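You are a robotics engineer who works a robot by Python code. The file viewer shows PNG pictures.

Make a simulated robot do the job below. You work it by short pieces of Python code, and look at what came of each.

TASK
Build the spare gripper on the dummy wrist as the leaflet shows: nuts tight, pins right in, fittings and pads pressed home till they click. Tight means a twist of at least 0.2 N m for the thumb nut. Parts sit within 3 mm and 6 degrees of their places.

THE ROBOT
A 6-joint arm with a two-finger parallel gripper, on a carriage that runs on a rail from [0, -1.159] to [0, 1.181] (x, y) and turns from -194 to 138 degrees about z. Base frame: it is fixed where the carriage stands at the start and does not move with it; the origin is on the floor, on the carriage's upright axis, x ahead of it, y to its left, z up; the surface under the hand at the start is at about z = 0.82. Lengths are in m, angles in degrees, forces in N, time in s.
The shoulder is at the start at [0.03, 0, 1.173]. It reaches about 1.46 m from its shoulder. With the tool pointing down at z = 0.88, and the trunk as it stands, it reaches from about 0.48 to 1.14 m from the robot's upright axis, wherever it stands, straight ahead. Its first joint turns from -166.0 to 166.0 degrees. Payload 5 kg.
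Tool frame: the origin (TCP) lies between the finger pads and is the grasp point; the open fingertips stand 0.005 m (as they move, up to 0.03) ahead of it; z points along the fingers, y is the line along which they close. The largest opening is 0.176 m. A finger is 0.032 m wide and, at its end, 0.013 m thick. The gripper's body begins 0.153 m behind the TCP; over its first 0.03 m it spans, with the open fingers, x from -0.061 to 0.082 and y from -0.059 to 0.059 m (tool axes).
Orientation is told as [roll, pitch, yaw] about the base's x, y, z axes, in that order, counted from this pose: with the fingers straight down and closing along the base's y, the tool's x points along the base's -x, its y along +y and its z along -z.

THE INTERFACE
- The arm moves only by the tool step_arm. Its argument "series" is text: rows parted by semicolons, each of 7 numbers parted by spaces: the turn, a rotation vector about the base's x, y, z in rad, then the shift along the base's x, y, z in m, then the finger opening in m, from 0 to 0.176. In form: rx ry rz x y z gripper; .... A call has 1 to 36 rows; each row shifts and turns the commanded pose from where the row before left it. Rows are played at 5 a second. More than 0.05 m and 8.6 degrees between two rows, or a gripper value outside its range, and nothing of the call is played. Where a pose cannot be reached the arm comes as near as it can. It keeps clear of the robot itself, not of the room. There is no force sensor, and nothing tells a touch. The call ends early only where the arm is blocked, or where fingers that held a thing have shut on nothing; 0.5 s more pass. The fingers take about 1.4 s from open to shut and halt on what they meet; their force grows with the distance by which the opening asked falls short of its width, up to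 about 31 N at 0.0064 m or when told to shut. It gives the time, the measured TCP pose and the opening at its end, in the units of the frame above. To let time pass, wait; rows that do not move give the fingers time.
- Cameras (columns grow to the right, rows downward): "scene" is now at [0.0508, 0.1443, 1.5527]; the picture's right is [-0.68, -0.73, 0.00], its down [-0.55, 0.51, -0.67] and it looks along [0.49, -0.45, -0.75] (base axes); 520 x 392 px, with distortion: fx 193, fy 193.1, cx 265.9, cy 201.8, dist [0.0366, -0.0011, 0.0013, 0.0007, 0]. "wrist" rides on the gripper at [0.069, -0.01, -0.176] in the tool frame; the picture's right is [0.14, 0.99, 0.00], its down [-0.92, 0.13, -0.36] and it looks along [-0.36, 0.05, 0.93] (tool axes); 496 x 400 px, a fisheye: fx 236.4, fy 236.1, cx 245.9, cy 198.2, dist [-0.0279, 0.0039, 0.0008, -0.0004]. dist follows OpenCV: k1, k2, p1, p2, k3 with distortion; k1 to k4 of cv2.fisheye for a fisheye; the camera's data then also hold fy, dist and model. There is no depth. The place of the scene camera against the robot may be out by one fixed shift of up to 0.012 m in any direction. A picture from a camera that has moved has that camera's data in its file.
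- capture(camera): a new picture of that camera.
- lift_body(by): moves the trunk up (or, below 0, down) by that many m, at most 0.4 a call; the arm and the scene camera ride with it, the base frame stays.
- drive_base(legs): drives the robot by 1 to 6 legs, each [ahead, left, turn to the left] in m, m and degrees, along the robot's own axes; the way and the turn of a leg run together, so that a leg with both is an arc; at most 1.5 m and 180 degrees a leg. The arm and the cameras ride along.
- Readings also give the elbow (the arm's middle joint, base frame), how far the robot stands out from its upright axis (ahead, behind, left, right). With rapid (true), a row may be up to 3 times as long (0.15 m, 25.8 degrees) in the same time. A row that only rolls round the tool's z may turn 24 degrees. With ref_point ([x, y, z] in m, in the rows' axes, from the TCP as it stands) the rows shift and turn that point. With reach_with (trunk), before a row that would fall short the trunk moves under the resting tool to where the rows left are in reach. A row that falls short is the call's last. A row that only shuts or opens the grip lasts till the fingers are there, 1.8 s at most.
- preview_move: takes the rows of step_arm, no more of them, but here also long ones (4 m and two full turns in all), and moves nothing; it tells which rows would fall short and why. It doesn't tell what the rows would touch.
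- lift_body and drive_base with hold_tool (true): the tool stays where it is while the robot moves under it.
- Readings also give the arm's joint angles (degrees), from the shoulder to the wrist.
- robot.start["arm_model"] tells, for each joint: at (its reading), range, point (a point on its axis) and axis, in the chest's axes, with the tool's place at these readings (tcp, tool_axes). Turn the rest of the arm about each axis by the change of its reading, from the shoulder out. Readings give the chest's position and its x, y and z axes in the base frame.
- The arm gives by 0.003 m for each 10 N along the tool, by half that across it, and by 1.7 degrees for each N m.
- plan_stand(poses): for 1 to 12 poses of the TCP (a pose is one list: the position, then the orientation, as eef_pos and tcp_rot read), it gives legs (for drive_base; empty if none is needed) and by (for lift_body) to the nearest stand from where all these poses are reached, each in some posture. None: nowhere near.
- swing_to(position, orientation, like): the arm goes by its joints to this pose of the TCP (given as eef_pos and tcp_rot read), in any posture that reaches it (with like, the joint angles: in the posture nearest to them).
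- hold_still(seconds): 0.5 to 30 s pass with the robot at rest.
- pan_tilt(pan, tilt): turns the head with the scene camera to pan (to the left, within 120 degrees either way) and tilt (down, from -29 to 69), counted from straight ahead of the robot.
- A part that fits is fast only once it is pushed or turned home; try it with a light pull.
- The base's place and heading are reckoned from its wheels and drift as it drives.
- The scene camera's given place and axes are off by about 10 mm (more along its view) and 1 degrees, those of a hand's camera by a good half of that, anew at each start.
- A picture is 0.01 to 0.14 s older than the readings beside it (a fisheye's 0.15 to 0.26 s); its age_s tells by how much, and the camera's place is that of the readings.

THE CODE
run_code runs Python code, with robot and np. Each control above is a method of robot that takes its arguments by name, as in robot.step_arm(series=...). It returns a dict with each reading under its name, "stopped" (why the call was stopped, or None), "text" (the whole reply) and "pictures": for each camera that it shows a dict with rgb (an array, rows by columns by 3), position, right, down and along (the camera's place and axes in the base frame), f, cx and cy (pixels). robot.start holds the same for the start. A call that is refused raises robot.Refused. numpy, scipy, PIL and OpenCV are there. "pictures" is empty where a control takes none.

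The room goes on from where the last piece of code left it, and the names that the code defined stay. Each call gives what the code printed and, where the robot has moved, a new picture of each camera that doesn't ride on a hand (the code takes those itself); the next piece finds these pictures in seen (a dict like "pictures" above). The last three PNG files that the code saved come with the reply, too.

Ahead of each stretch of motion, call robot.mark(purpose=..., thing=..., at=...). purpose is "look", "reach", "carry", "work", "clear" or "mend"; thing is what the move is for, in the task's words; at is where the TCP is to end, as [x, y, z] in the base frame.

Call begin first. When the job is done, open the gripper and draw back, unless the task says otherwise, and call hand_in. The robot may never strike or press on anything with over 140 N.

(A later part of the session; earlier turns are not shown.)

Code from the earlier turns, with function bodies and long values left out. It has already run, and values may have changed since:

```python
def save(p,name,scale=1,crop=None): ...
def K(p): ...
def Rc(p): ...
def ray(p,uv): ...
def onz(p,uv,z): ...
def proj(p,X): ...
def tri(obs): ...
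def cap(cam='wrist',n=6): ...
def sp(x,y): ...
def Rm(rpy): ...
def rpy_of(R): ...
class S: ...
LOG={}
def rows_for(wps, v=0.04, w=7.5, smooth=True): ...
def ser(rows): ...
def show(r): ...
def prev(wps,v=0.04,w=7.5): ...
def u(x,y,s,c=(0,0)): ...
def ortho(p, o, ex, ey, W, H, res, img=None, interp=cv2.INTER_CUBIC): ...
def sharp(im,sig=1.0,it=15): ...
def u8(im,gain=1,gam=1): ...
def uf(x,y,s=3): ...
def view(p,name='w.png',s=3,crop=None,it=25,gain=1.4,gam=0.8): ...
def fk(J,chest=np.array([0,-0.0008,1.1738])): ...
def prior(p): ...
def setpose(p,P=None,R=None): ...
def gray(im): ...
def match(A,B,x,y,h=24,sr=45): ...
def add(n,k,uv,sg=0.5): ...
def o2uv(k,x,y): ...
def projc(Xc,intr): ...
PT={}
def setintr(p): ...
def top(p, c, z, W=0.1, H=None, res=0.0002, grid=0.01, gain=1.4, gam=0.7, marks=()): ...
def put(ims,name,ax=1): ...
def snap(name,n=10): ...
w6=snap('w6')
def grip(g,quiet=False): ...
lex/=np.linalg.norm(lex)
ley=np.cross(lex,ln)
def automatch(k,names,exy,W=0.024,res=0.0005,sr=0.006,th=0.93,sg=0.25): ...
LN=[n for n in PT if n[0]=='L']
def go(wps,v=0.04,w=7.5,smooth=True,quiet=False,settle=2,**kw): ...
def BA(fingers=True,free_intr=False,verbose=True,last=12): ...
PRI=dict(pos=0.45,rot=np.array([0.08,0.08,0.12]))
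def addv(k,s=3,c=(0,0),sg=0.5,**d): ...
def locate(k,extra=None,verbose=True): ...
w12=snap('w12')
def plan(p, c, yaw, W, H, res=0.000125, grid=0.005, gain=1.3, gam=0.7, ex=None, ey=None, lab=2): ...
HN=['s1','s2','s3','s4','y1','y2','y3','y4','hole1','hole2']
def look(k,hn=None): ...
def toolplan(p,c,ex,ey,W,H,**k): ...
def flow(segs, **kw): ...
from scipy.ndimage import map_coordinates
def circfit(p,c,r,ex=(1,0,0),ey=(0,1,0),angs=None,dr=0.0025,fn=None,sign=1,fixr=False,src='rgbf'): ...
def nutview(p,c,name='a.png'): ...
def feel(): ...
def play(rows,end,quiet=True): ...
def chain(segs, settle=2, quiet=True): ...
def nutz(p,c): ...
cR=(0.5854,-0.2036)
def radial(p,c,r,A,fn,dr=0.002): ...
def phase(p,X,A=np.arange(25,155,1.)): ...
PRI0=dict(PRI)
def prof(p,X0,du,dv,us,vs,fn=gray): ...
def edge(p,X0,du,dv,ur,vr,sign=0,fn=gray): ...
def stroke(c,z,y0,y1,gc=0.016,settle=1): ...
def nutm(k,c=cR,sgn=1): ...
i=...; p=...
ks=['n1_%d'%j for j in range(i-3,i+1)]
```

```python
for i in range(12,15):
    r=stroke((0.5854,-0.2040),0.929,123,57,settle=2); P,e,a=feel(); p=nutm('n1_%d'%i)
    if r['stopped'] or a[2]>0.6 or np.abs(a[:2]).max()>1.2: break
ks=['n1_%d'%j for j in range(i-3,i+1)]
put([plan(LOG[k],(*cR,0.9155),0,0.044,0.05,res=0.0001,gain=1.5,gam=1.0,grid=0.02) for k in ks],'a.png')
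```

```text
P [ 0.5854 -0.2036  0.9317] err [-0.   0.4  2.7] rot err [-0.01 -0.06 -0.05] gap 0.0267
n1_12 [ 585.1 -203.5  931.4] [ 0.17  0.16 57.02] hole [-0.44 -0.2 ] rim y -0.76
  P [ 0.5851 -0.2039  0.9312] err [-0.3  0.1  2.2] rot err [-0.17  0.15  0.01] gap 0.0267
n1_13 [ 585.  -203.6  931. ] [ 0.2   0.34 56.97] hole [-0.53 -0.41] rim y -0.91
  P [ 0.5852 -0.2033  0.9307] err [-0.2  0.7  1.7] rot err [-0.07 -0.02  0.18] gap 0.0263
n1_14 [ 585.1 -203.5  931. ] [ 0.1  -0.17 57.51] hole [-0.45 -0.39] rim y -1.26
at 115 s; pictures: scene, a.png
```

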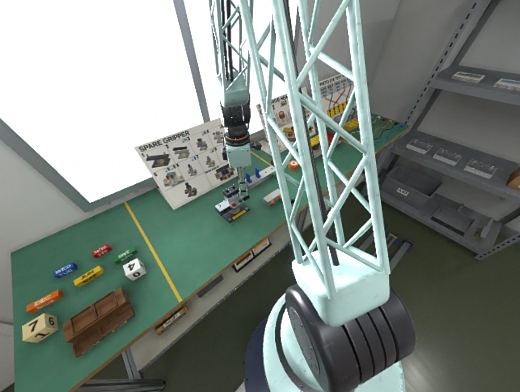

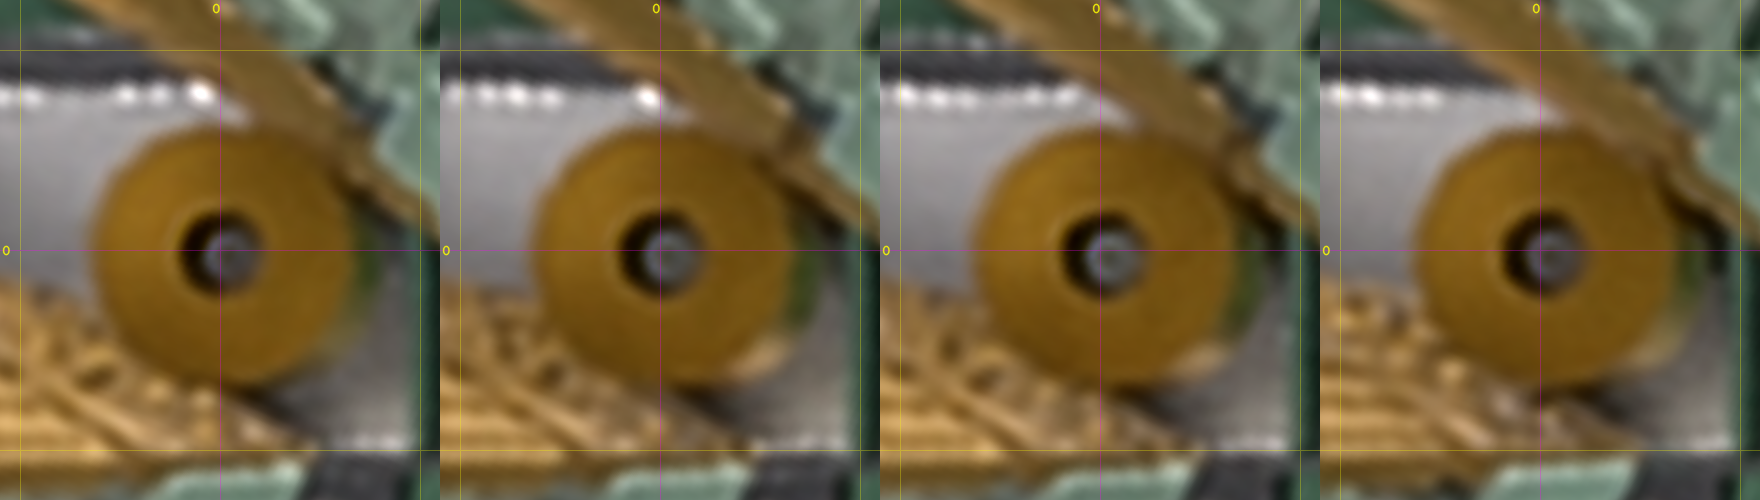

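```python
for i in range(15,20):
    r=stroke((0.5854,-0.2040),0.9285,123,57,settle=2); P,e,a=feel(); p=nutm('n1_%d'%i)
    if r['stopped'] or a[2]>0.5 or np.abs(a[:2]).max()>1.2: break
ks=['n1_%d'%j for j in range(i-3,i+1)]
put([plan(LOG[k],(*cR,0.9155),0,0.044,0.05,res=0.0001,gain=1.5,gam=1.0,grid=0.02) for k in ks],'a.png')
```

```text
P [ 0.5856 -0.2028  0.9292] err [0.2 1.2 0.7] rot err [ 0.52 -0.23 -0.1 ] gap 0.0264
n1_15 [ 585.6 -202.9  929.3] [ 0.14  0.64 56.74] hole [-0.41 -0.52] rim y -1.22
  P [ 0.5859 -0.2025  0.9316] err [0.5 1.5 3.1] rot err [-0.6   0.31 -0.19] gap 0.027
n1_16 [ 585.2 -202.8  932.2] [-0.33 -0.16 57.3 ] hole [-0.43 -0.25] rim y -0.85
  P [ 0.5855 -0.2028  0.9313] err [0.1 1.2 2.8] rot err [ 0.04 -0.12 -0.11] gap 0.027
n1_17 [ 585.3 -203.1  931.8] [ 0.14  0.02 56.92] hole [-0.41 -0.43] rim y -1.07
  P [ 0.5855 -0.2028  0.9292] err [0.1 1.2 0.7] rot err [-0.21 -0.12  0.1 ] gap 0.0264
n1_18 [ 585.5 -202.8  929.4] [-0.01  0.24 57.1 ] hole [-0.47 -0.35] rim y -0.93
  P [ 0.5851 -0.2034  0.9295] err [-0.3  0.6  1. ] rot err [ 0.67 -0.26 -0.05] gap 0.0264
n1_19 [ 585.  -203.1  929.1] [ 0.09  0.67 56.6 ] hole [-0.66 -0.17] rim y -0.83
at 136 s; pictures: scene, a.png
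```

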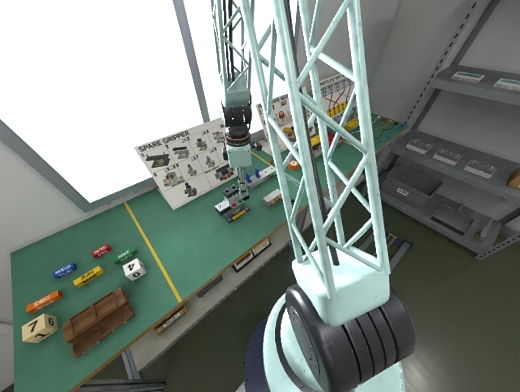

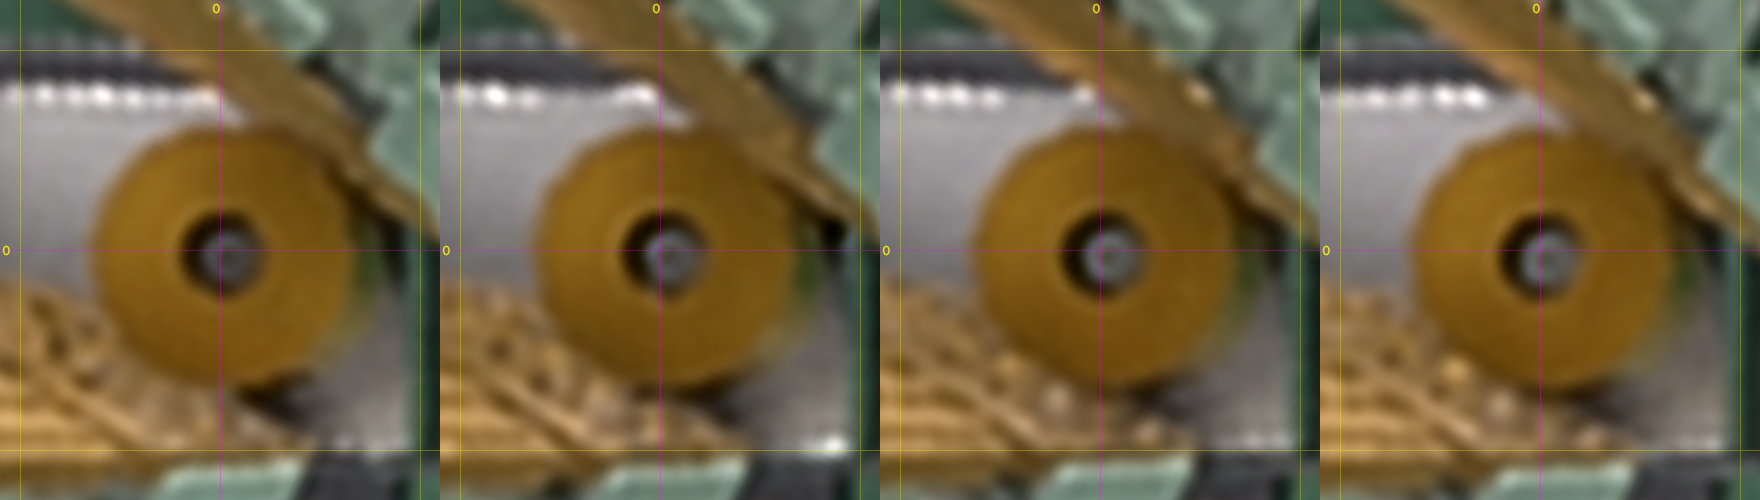

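```python
chain([([(None,[0,0,55],None)],0.01,1.5,False)],settle=0); feel(); print(S.last['t'],S.last['tcp_rot'],S.last['joint angles'])
p=nutm('n1_20')
ks=['n1_%d'%j for j in range(9,21)]
ims_=[plan(LOG[k],(*cR,0.913),0,0.044,0.04,res=0.0001,gain=1.7,gam=1.0,grid=0.02) for k in ks]
put([np.hstack(ims_[:4]),np.hstack(ims_[4:8]),np.hstack(ims_[8:])],'a.png',0)
```

```text
P [ 0.5855 -0.2034  0.9292] err [0.1 0.6 0.7] rot err [-0.96  0.35  0.11] gap 0.0264
137.1 [-0.2, 0.9, 55.1] [19.6, 33.3, 0.0, 127.5, -3.2, 19.2, -71.7]
n1_20 [ 584.7 -203.5  929.1] [ 0.32 -0.79 55.33] hole [-0.77 -0.07] rim y -0.81
at 137 s; pictures: scene, a.png
```

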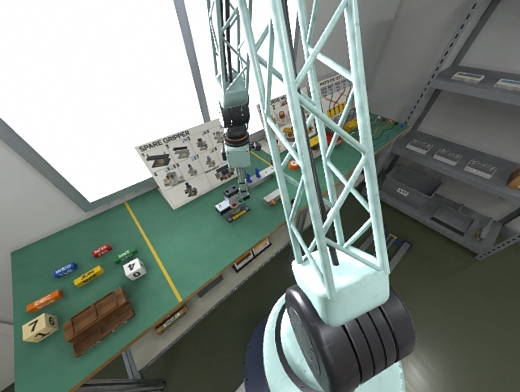

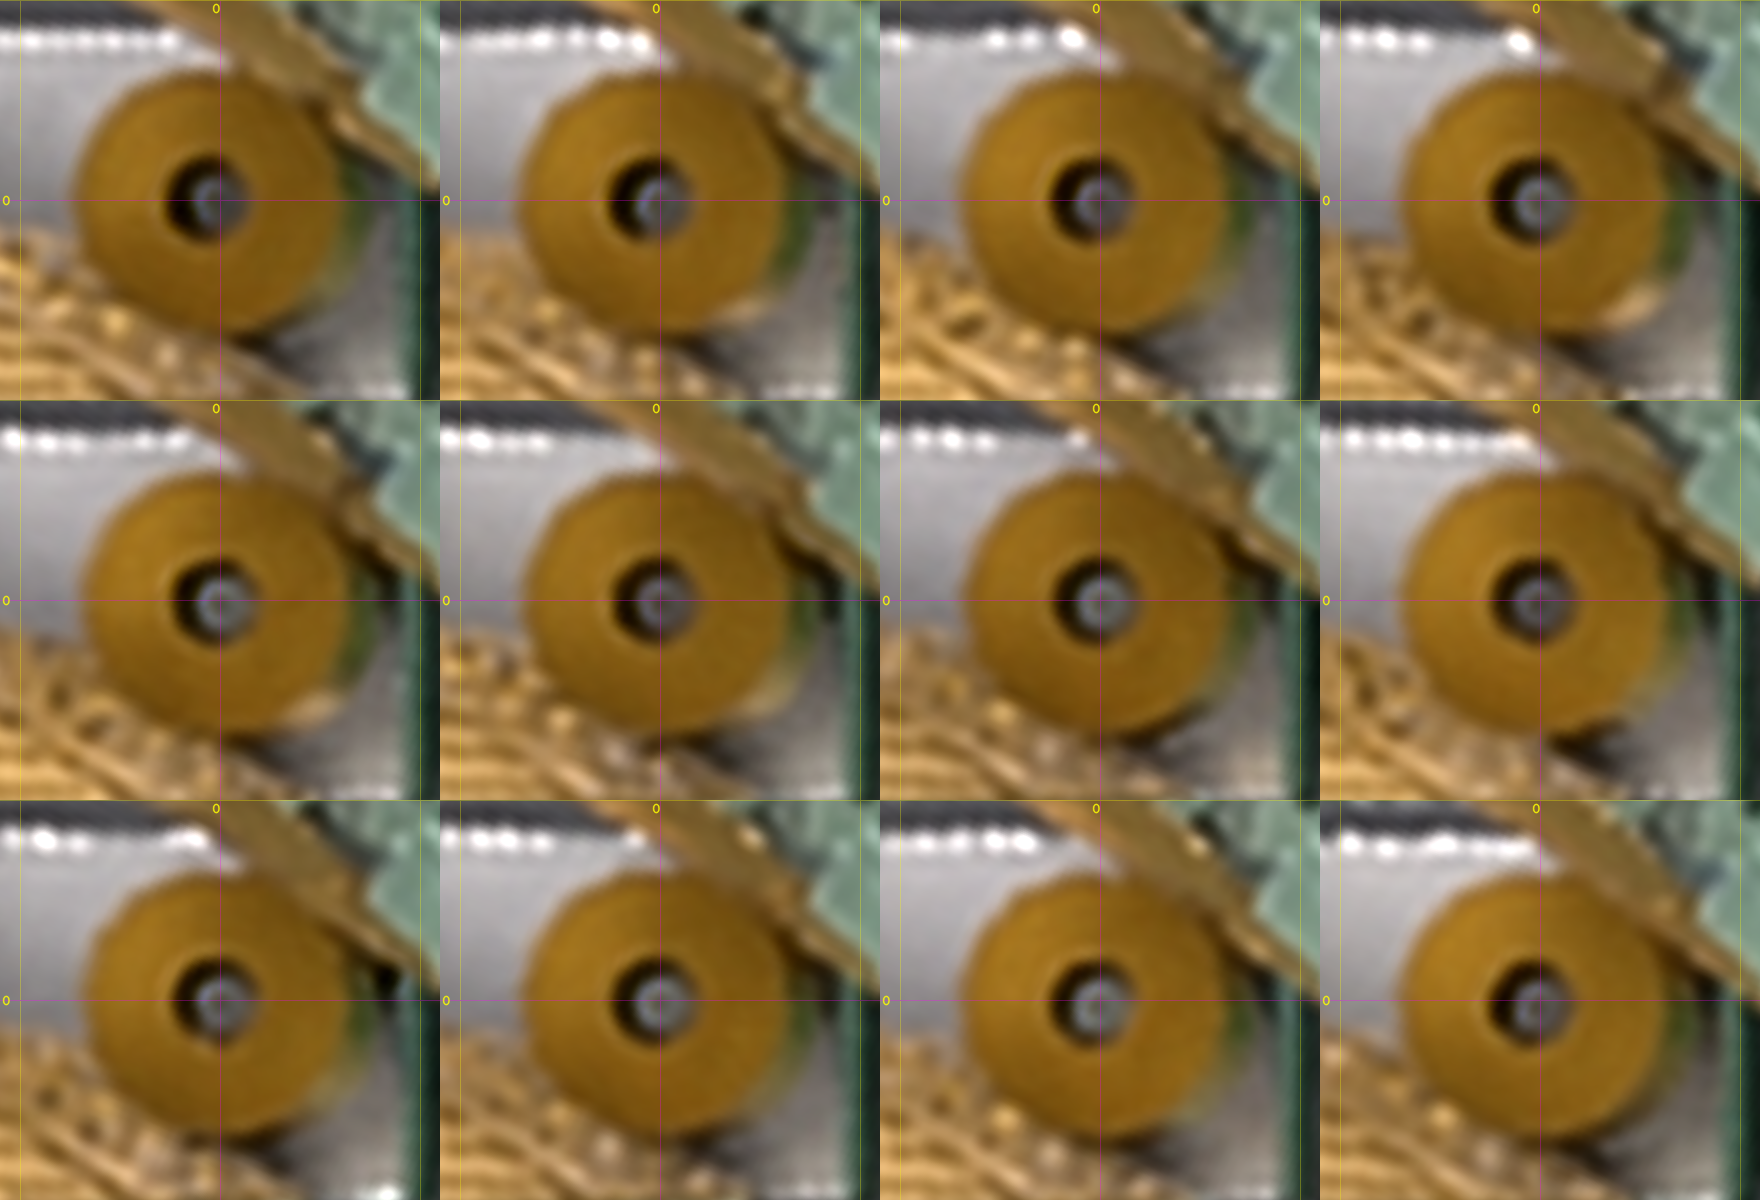

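```python
chain([('g',0.036),([(None,[0,0,90],None)],0.01,18,False),('g',0.016),([(None,[0,0,66],None)],0.01,6,False),([(None,[0,0,62],0.036)],0.01,4,False),([(None,[0,0,58],0.036)],0.01,2,False)],settle=2); feel()
p=nutm('n1_end')
put([plan(LOG[k],(*cR,0.913),0,0.044,0.04,res=0.0001,gain=1.7,gam=1.0,grid=0.02) for k in ('n1_17','n1_19','n1_end')],'b.png')
robot.mark(purpose='clear',thing='thumb nut',at=[0.585,-0.21,0.97])
go([([0.585,-0.206,0.965],[0,0,62],0.04)],v=0.02,settle=0,quiet=True)
robot.mark(purpose='reach',thing='second thumb nut',at=[0.5011,-0.5502,0.852])
r=go([([0.51,-0.52,0.94],[0,0,112],0.044),([0.5008,-0.5508,0.885],[0,0,118],None)],v=0.045,settle=3)
p=look('w26'); view(p)
put([plan(p,(*PT['nut2'][:2],0.834),0,0.06,0.06,res=0.0001,gain=1.1)],'a.png')
```

```text
P [ 0.5851 -0.2034  0.9306] err [-0.3  0.6  2.1] rot err [ 0.01 -0.1   0.14] gap 0.0364
n1_end [ 585.3 -203.3  931.3] [ 0.08  0.04 58.11] hole [-0.35 -0.31] rim y -0.84
t 145.0 pos [0.5012, -0.5507, 0.8862] rot [-0.3, -0.1, 118.4] gap 0.0434 err_mm [0.4 0.1 1.2] stopped None J [49.6, 42.7, 0.0, 110.7, 0.6, 26.6, -168.4]
['hole1', 'hole2']
w26 2 pts d [ 0.32 -0.31 -0.05 -0.01 -0.   -0.13] rms 0.13 P [ 0.5011 -0.5512  0.8866] P-cmd [ 0.3 -0.4  1.6] rpy [ -0.28  -0.07 118.17]
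at 145 s; pictures: scene, b.png, w.png, a.png
```

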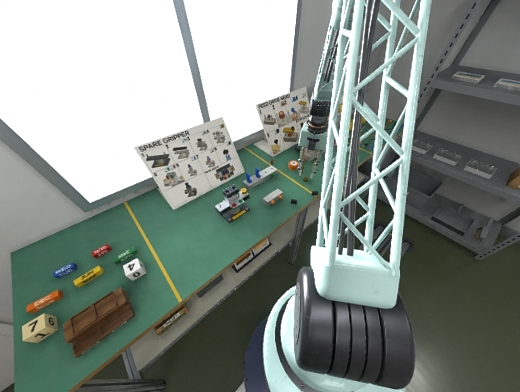

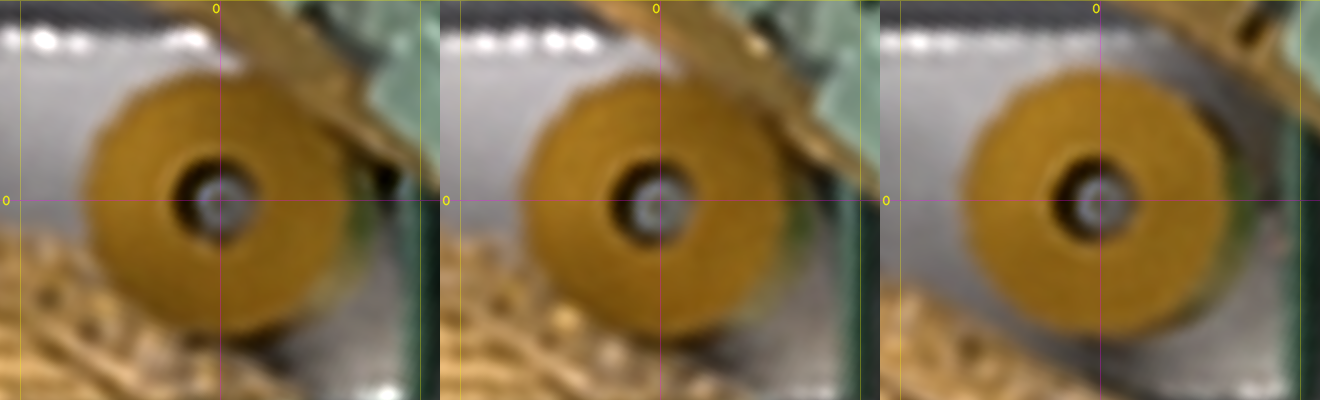

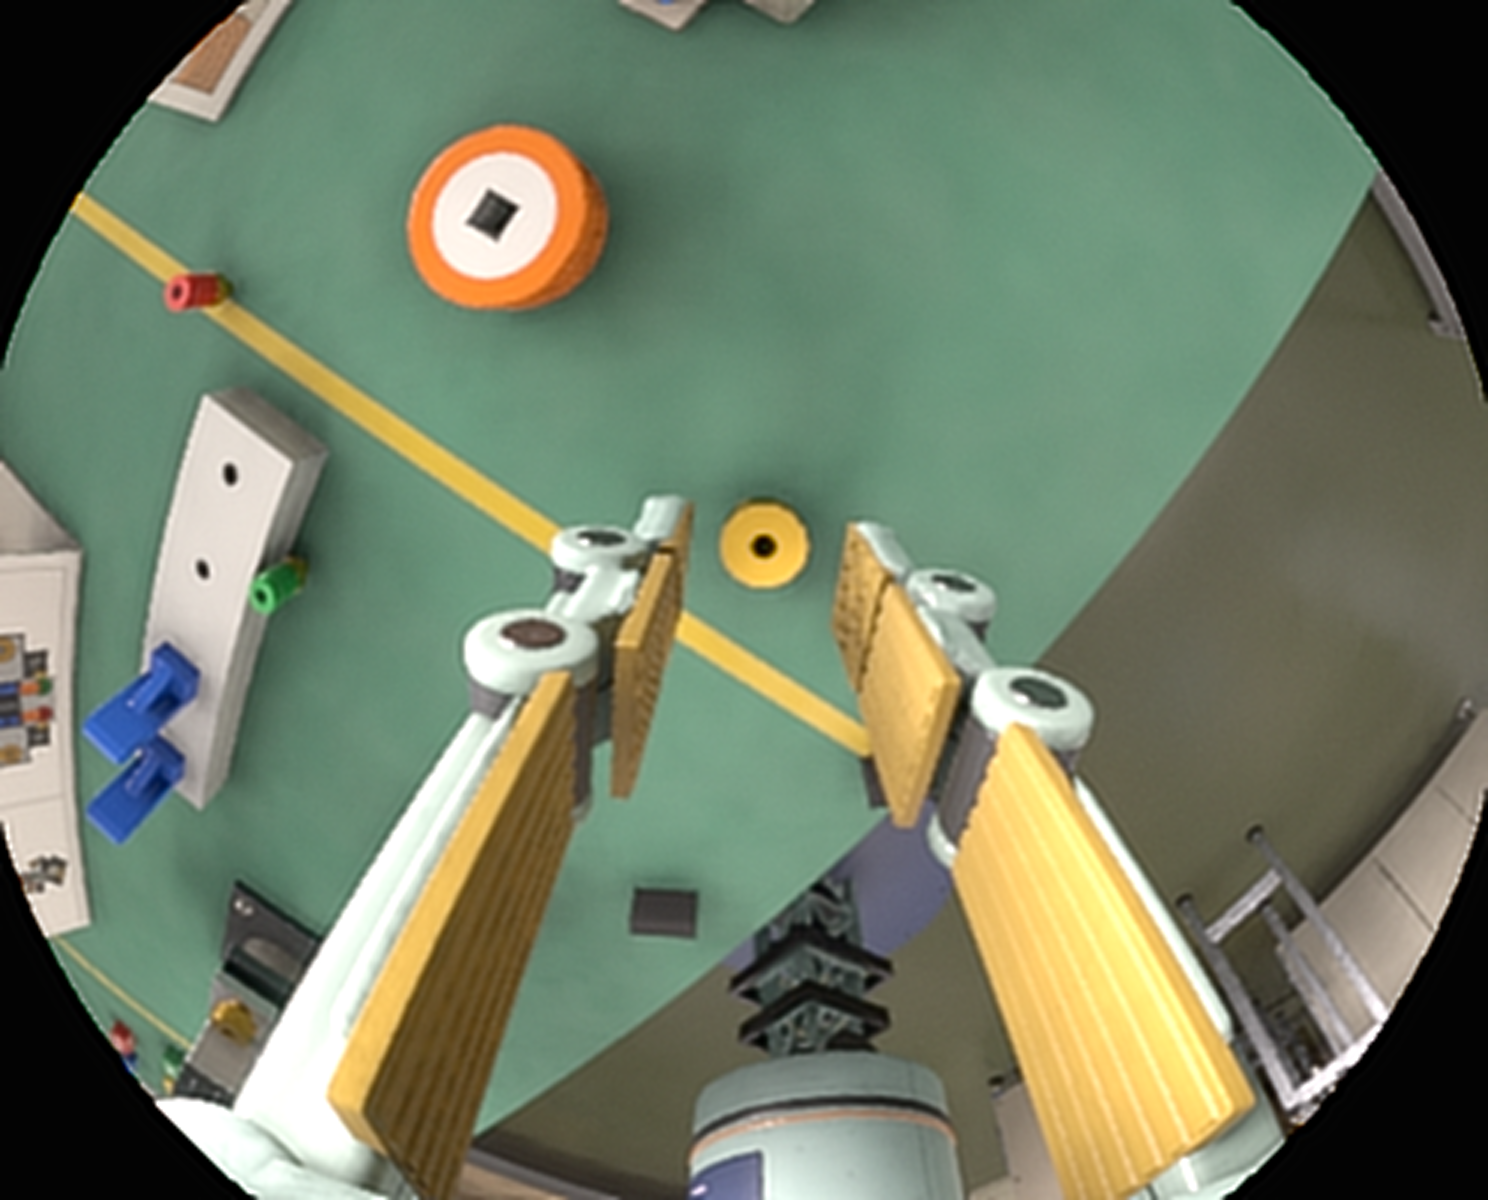

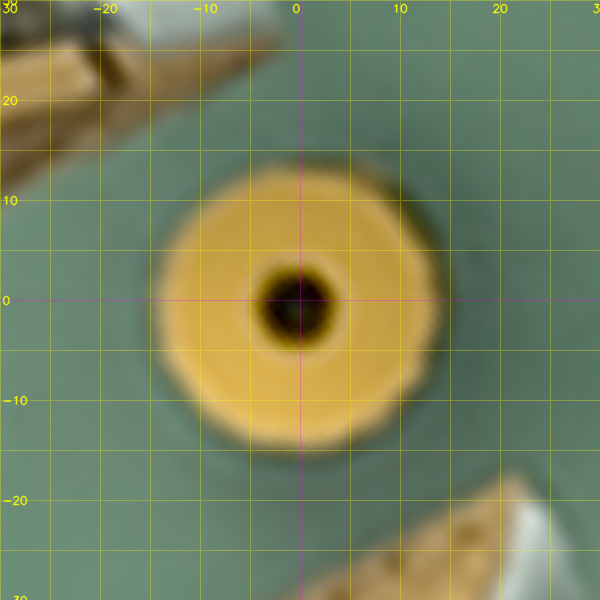

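```python
rb=lambda i:i[...,0]-i[...,2]
r=go([([0.5000,-0.5498,0.851],None,0.04)],v=0.015,settle=2)
p=look('w27'); f=circfit(p,(0.5003,-0.5498,0.8346),0.004,sign=-1,dr=0.002,fn=rb); print(f)
if np.linalg.norm(f[0][:2]-p['P'][:2])<0.002 and f[2]<0.15:
    grip(0.016); feel(); zg=p['P'][2]
    robot.mark(purpose='carry',thing='second thumb nut',at=[0.5853,-0.0757,0.935])
    r=go([([0.503,-0.54,0.90],None,None),([0.56,-0.26,1.012],[0,0,121],None),([0.5853,-0.10,1.012],[0,0,122],None),([0.5853,-0.0763,0.99],None,None),([0.5853,-0.0763,0.948],None,None)],v=0.03,settle=3)
    p=look('w28'); nutview(p,(0.5853,-0.0757))
view(p)
```

```text
t 146.3 pos [0.4993, -0.5479, 0.8529] rot [-0.2, -0.1, 118.3] gap 0.0404 err_mm [-0.7  1.9  1.9] stopped None J [49.6, 45.2, 0.0, 111.2, 0.6, 23.7, -168.3]
['hole1', 'hole2']
w27 2 pts d [ 0.19 -0.6  -0.39 -0.02  0.03 -0.18] rms 0.19 P [ 0.4993 -0.5494  0.8529] P-cmd [-0.7  0.4  1.9] rpy [ -0.14  -0.15 118.06]
(array([ 0.5001, -0.5495,  0.8346]), np.float64(0.0029111962165059026), np.float64(0.1))
t 147.1 pos [0.4994, -0.5479, 0.8527] rot [-0.2, -0.1, 118.3] gap 0.0262 err_mm [-0.6  1.9  1.7] stopped None J [49.6, 45.2, 0.0, 111.2, 0.6, 23.7, -168.3]
  P [ 0.4992 -0.5488  0.8531] err [-0.8  1.   2.1] rot err [ 0.22 -0.09  0.24] gap 0.0262
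t 152.0 pos [0.5851, -0.0752, 0.9496] rot [0.0, 0.0, 122.0] gap 0.0262 err_mm [-0.2  1.1  1.6] stopped None J [7.7, 30.0, 0.0, 131.0, -0.1, 19.0, -129.6]
['s2']
w28 4 pts d [ 0.34 -0.16  0.06 -0.01 -0.02 -0.01] rms 0.06 P [ 0.5852 -0.0757  0.9503] P-cmd [-0.1  0.6  2.3] rpy [ -0.04   0.02 121.99]
at 152 s; pictures: scene, a.png, w.png
```

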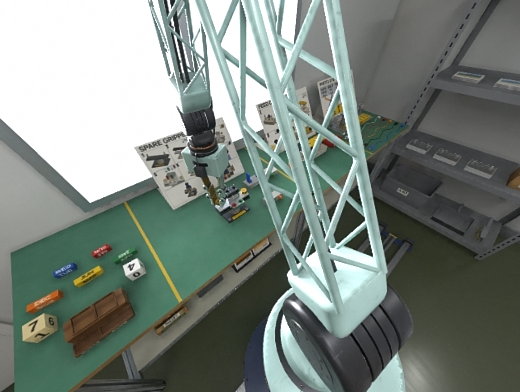

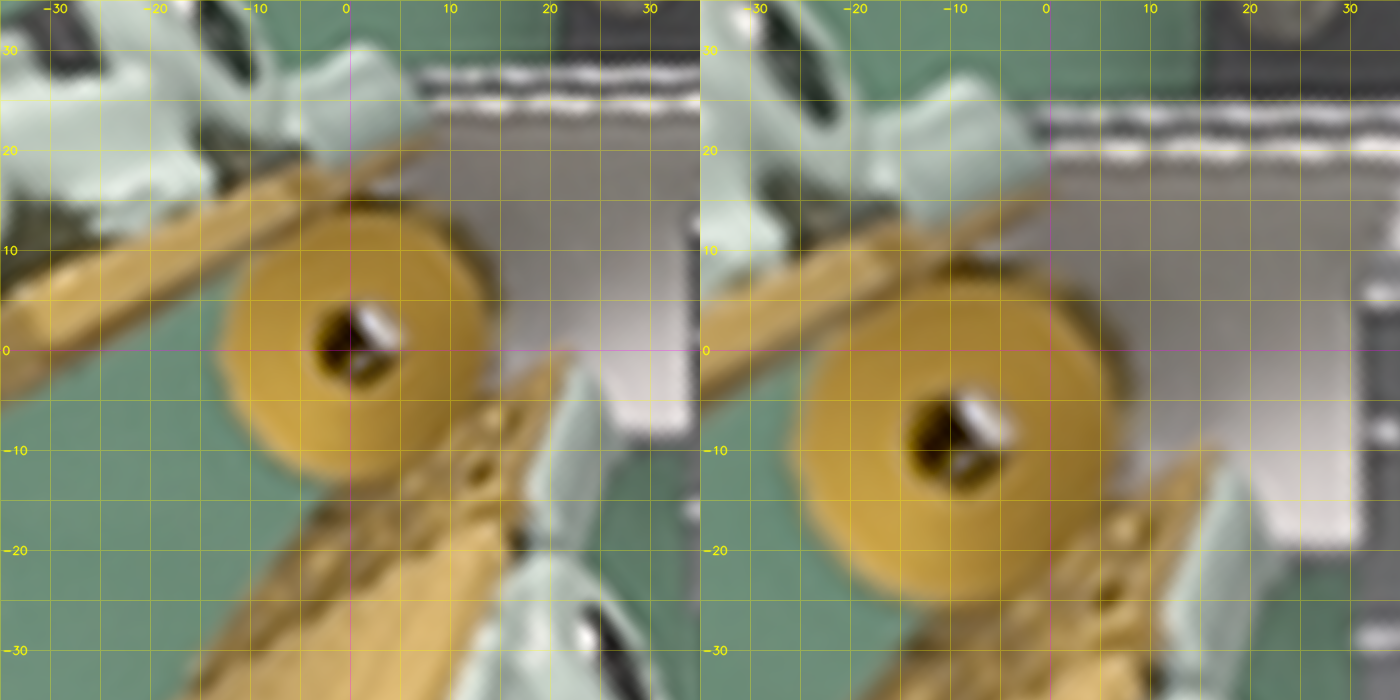

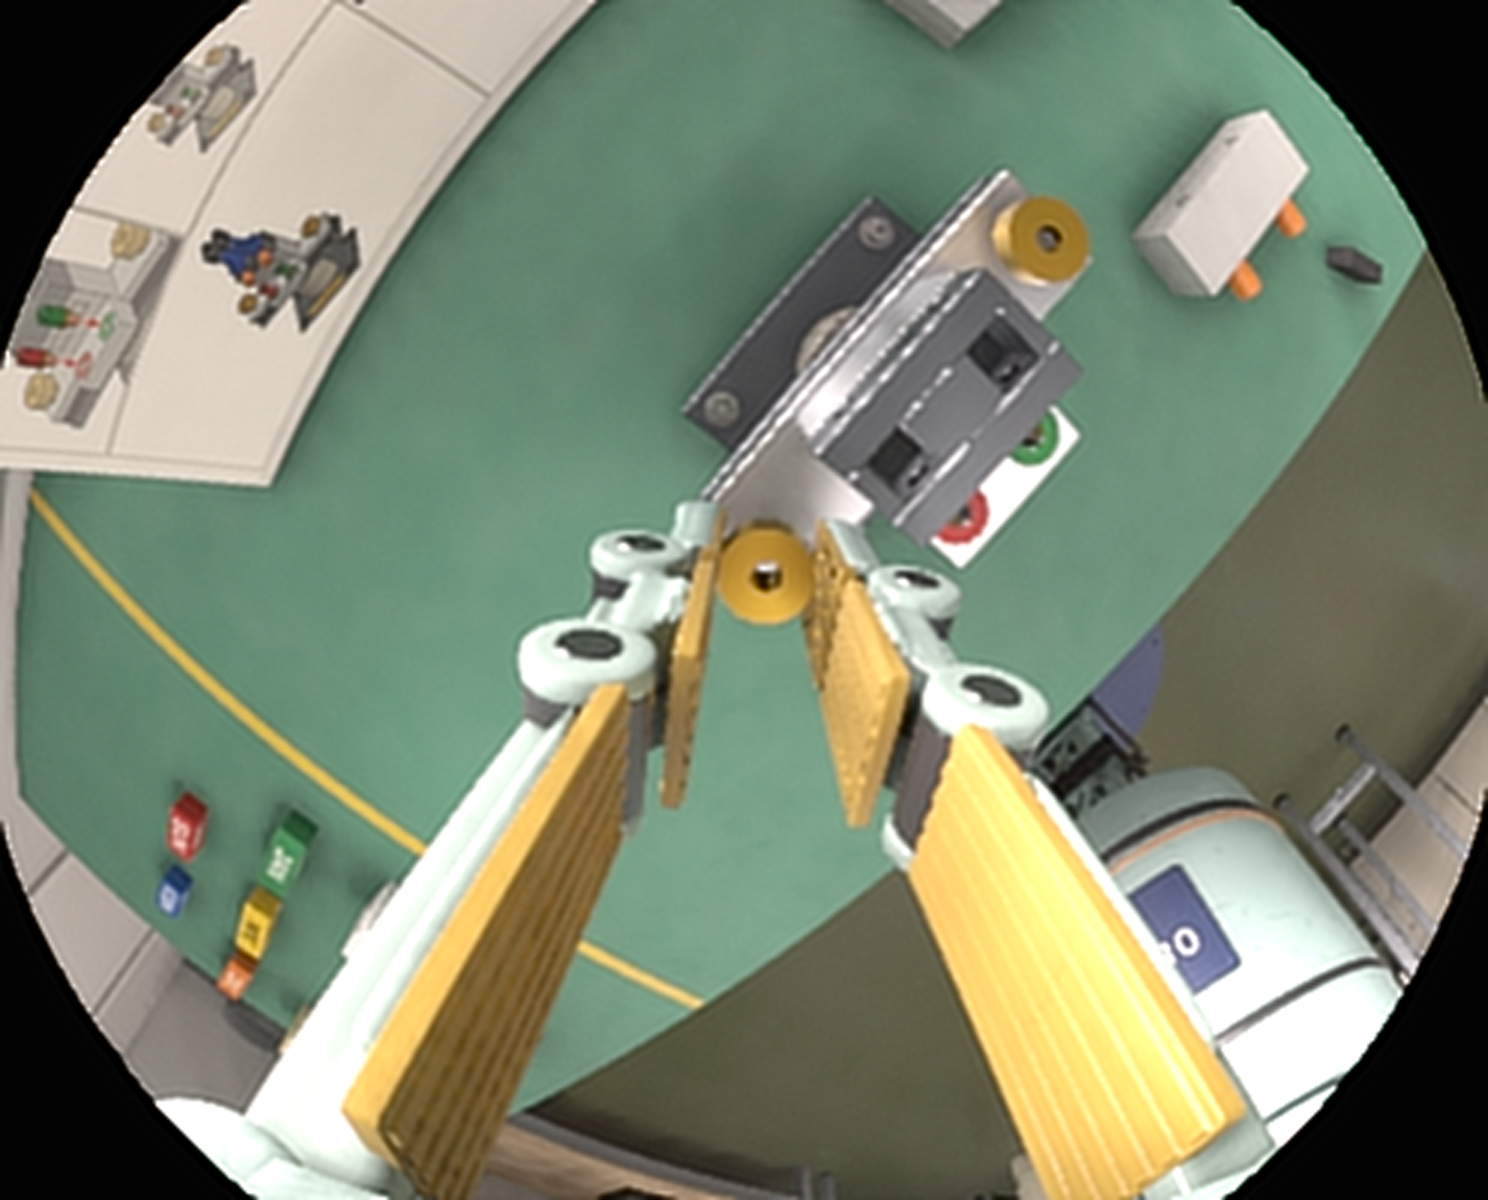

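```python
S.pos=S.pos+[0,0,0.0015]   # the hand has settled 1.5 mm above my own count
r=go([([0.5849,-0.0757,0.947],None,None),([0.5849,-0.0757,0.9385],None,None)],v=0.003,settle=0); P,e,a=feel()
if e[2]<2.5:
    r=go([([0.5849,-0.0757,0.9325],None,None)],v=0.003,settle=1); P,e,a=feel()
p=look('w29'); nutview(p,(0.5853,-0.0757))
```

```text
t 153.2 pos [0.5848, -0.0741, 0.9399] rot [0.0, -0.1, 122.0] gap 0.0262 err_mm [-0.1  1.6  1.4] stopped None J [7.6, 31.0, 0.0, 131.2, -0.1, 17.8, -129.6]
  P [ 0.5848 -0.0747  0.9403] err [-0.1  1.   1.8] rot err [0.02 0.03 0.  ] gap 0.0262
t 153.8 pos [0.5836, -0.0744, 0.9348] rot [0.0, -0.1, 122.0] gap 0.0262 err_mm [-1.3  1.3  2.3] stopped None J [7.7, 31.5, 0.0, 131.4, 0.1, 17.1, -129.7]
  P [ 0.5841 -0.075   0.9352] err [-0.8  0.7  2.7] rot err [ 0.08  0.01 -0.04] gap 0.0262
[]
w29 3 pts d [ 0.12 -0.07  0.01 -0.   -0.   -0.03] rms 0.08 P [ 0.5842 -0.0751  0.9352] P-cmd [-0.7  0.6  2.7] rpy [ -0.03  -0.07 121.93]
at 154 s; pictures: scene, a.png
```

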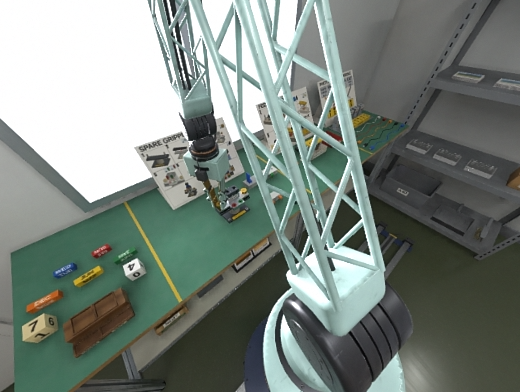

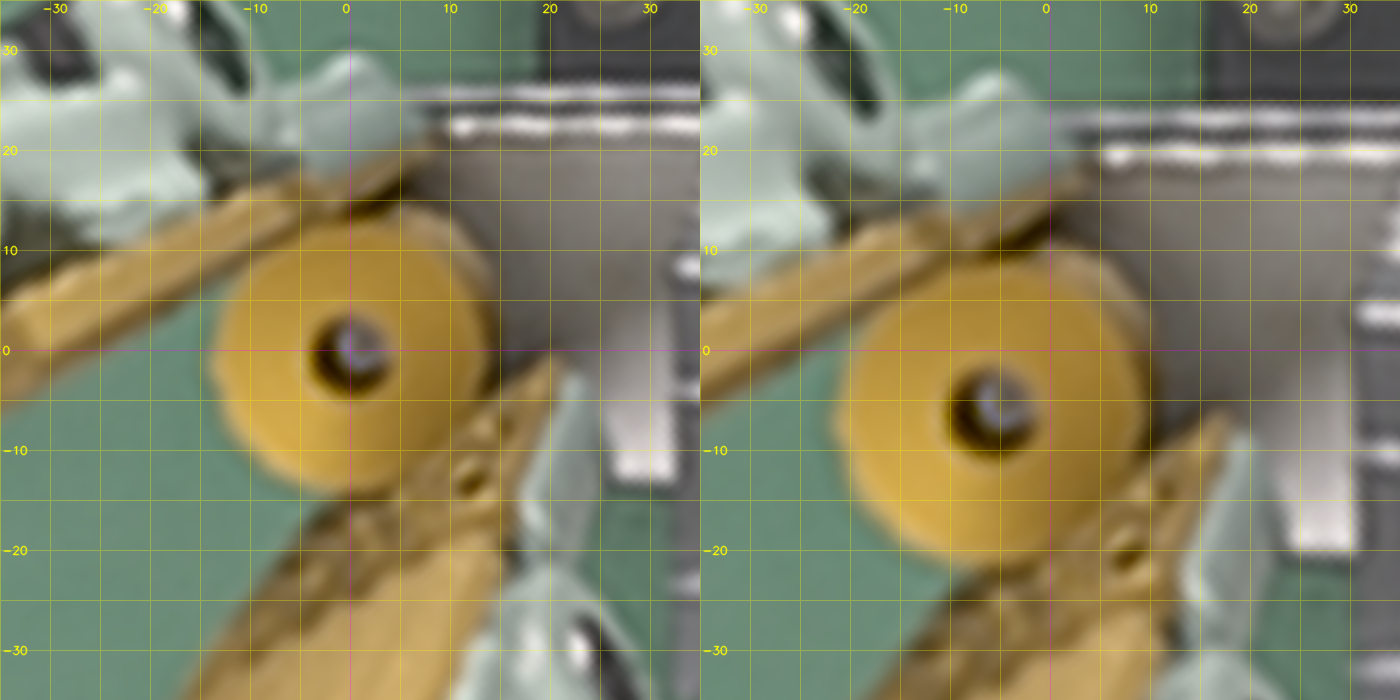

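```python
robot.mark(purpose='work',thing='second thumb nut',at=[0.585,-0.0757,0.931])
cL=(0.5851,-0.0757)
chain([([([0.5851,-0.0760,0.9305],None,None)],0.003,10,False),([(None,[0,0,57],None)],0.01,17,True),([([0.5851,-0.0762,0.932],None,0.036)],0.01,10,False),('g',0.036)],settle=1); feel()
def cycle(c,z,y0=123,y1=57,settle=0):
    return chain([([([c[0],c[1],z],[0,0,y0],None)],0.01,22.5,True),('g',0.016),([(None,[0,0,y1],None)],0.01,17,True),('g',0.036)],settle=settle)
p=look('n2_0'); view(p)
print(circfit(p,(*cL,0.915),0.004,sign=-1,dr=0.002,fn=rb))
```

```text
P [ 0.5844 -0.0753  0.9326] err [-0.7  0.9  0.6] rot err [ 0.03 -0.15 -0.09] gap 0.036
[]
n2_0 15 pts d [-0.11 -0.04 -0.4   0.04  0.05 -0.07] rms 0.04 P [ 0.5843 -0.0753  0.9322] P-cmd [-0.8  0.9  0.2] rpy [-0.04 -0.11 56.85]
(array([ 0.5852, -0.0747,  0.915 ]), np.float64(0.003649328989238818), np.float64(0.09))
at 156 s; pictures: scene, w.png
```

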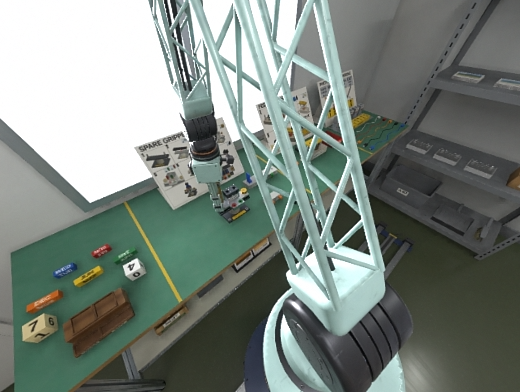

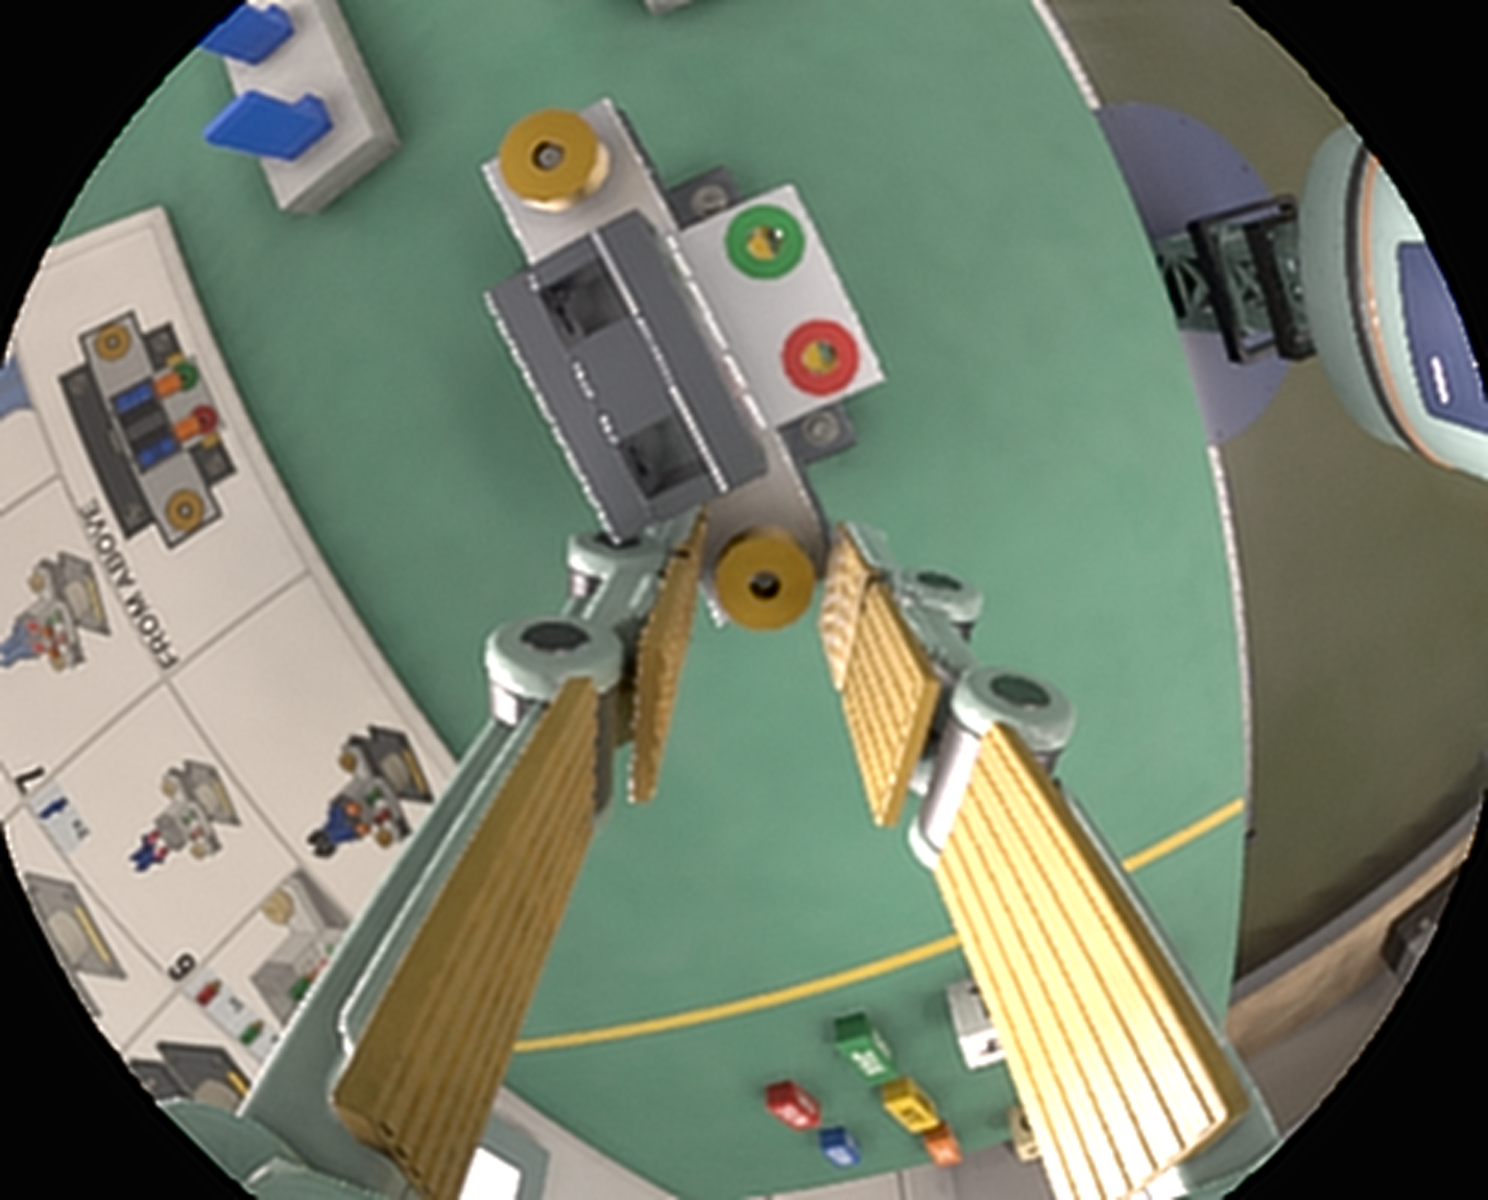

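```python
p=LOG['n2_0']
sat=lambda i:i.max(2)-i.min(2)
g=circfit(p,onz(p,u(765,242,3),0.9045),0.01,fn=lambda i:-i[...,2],dr=0.002); r_=circfit(p,onz(p,u(820,357,3),0.9045),0.01,fn=lambda i:-i[...,2],dr=0.002); print(g,r_)
nr=circfit(p,onz(p,u(548,156,3),0.913),0.004,sign=-1,dr=0.002,fn=rb); print(nr)
for n,f in (('GP',g),('RP',r_),('NR',nr)): PT[n]=f[0]; add(n,'n2_0',proj(p,f[0])[0],0.2)
HXY=(np.array([0,-1.,0]),np.array([-1.,0,0]))
def nutm2(k):
    PRI.update(pos=1.5,rot=np.array([.5,.5,.5])); p=snap(k)
    automatch(k,LN,(lex,ley)); b=automatch(k,['GP','RP','NR'],HXY,W=0.024,sr=0.004,th=0.85,sg=0.15); locate(k,verbose=False); PRI.update(PRI0)
    h=circfit(p,(*cL,0.915),0.004,sign=-1,dr=0.002,fn=rb); o=circfit(p,(*cL,0.915),0.0135,angs=np.arange(20,140,2),fixr=True,fn=rb)
    print(k,S.last['t'],len(b),(p['P']*1000).round(1),rpy_of(p['R']).round(2),'hole',((h[0][:2]-cL)*1000).round(2),'rim y',((o[0][1]-cL[1])*1000).round(2),phase(p,o[0],np.arange(0,160,1.)))
    return p
nutm2('n2_0b')
for i in range(1,15):
    r=cycle((0.5853,-0.0762),0.932-0.00015*i); p=nutm2('n2_%d'%i)
    if r['stopped'] or np.abs(p['P']-S.pos).max()>0.004: break
ks=['n2_%d'%j for j in range(max(i-3,0),i+1)]
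put([plan(LOG[k],(*cL,0.913),0,0.044,0.044,res=0.0001,gain=1.5,gam=1.0,grid=0.02) for k in ks],'a.png')
```

```text
(array([ 0.5463, -0.1562,  0.9045]), np.float64(0.01021350432380301), np.float64(0.06)) (array([ 0.5465, -0.1221,  0.9045]), np.float64(0.010101331761357754), np.float64(0.05))
(array([ 0.5849, -0.2025,  0.913 ]), np.float64(0.003739447742794775), np.float64(0.09))
n2_0b 156.1 3 [584.3 -75.3 932.3] [-0.02 -0.11 56.84] hole [0.07 1.03] rim y 1.04 (88, np.float64(1.7))
n2_1 159.5 3 [584.9 -75.1 931.4] [ 0.08 -0.11 57.29] hole [0.05 1.16] rim y 0.98 (45, np.float64(20.8))
n2_2 163.2 3 [584.6 -75.2 931.2] [ 0.11 -0.13 56.83] hole [-0.04  0.9 ] rim y 0.81 (54, np.float64(2.5))
n2_3 166.8 3 [584.9 -75.2 932.3] [ 0.16 -0.1  56.73] hole [0.01 0.89] rim y 0.83 (42, np.float64(5.0))
n2_4 170.3 3 [584.8 -75.3 930.3] [-0.09  0.04 56.64] hole [-0.13  0.78] rim y 0.65 (52, np.float64(4.3))
n2_5 173.8 3 [584.9 -75.1 930.4] [-0.12 -0.05 56.73] hole [-0.19  0.72] rim y 0.55 (23, np.float64(21.0))
n2_6 177.0 3 [585.  -74.8 930.2] [-0.1  -0.03 57.13] hole [-0.11  0.76] rim y 0.37 (76, np.float64(4.3))
n2_7 180.6 3 [585.  -74.9 930. ] [-0.06 -0.08 56.76] hole [-0.08  0.7 ] rim y 0.42 (11, np.float64(13.5))
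n2_8 184.2 3 [584.9 -75.7 929.7] [ 0.05 -0.11 56.88] hole [-0.18  0.77] rim y 0.39 (87, np.float64(1.6))
n2_9 187.7 3 [584.7 -75.4 930.3] [ 0.12 -0.1  56.77] hole [-0.32  0.51] rim y 0.31 (36, np.float64(12.2))
n2_10 191.3 3 [584.9 -75.2 930.1] [ 0.12 -0.17 56.72] hole [-0.25  0.45] rim y 0.11 (78, np.float64(25.3))
n2_11 195.2 3 [584.7 -75.5 929.5] [ 0.13  0.03 56.92] hole [-0.27  0.29] rim y 0.0 (56, np.float64(7.0))
n2_12 198.6 3 [584.8 -75.4 929.3] [ 0.2   0.02 56.64] hole [-0.35  0.28] rim y -0.12 (45, np.float64(22.1))
n2_13 202.0 3 [584.9 -75.3 929.2] [ 0.3   0.   57.17] hole [-0.33  0.23] rim y -0.47 (71, np.float64(6.0))
n2_14 205.4 3 [584.9 -74.8 929.1] [-0.04  0.23 57.01] hole [-0.28  0.16] rim y -0.19 (40, np.float64(24.6))
at 205 s; pictures: scene, a.png
```

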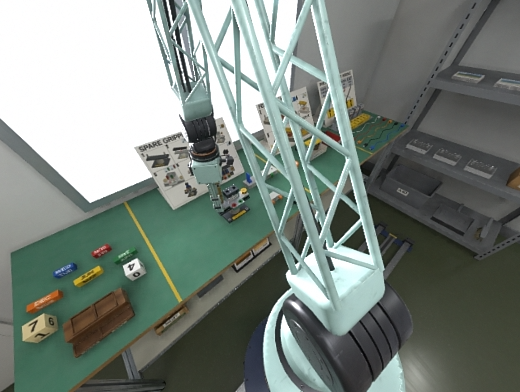

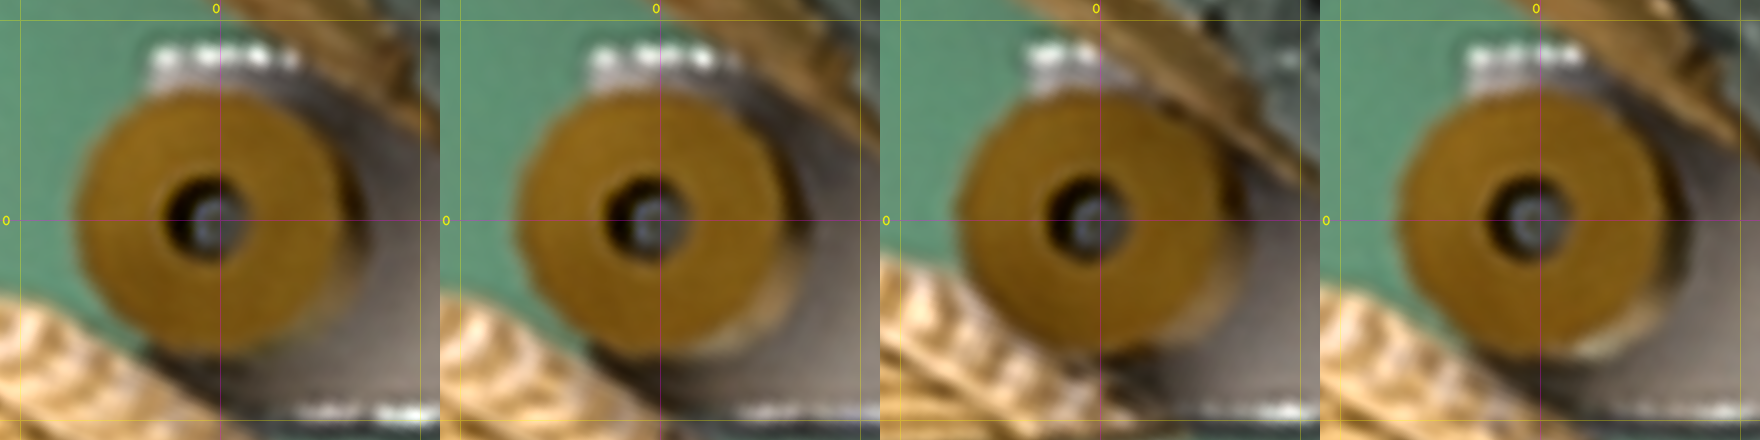

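```python
for i in range(15,18):
    r=cycle((0.5853,-0.0762),0.9298,settle=1); p=nutm2('n2_%d'%i)
    if r['stopped'] or np.abs(p['P']-S.pos).max()>0.004: break
ks=['n2_%d'%j for j in range(max(i-3,0),i+1)]
put([plan(LOG[k],(*cL,0.913),0,0.044,0.044,res=0.0001,gain=1.5,gam=1.0,grid=0.02) for k in ks],'a.png')
```

```text
n2_15 209.0 3 [584.8 -75.1 928.9] [ 0.01  0.22 56.89] hole [-0.4   0.09] rim y -0.36 (80, np.float64(4.3))
n2_16 212.8 3 [584.8 -75.2 929.8] [ 0.12  0.23 56.82] hole [-0.45  0.04] rim y -0.39 (24, np.float64(18.3))
n2_17 216.4 3 [584.9 -75.3 929.8] [-0.07  0.04 56.77] hole [-0.4   0.09] rim y -0.42 (23, np.float64(16.9))
at 216 s; pictures: scene, a.png
```

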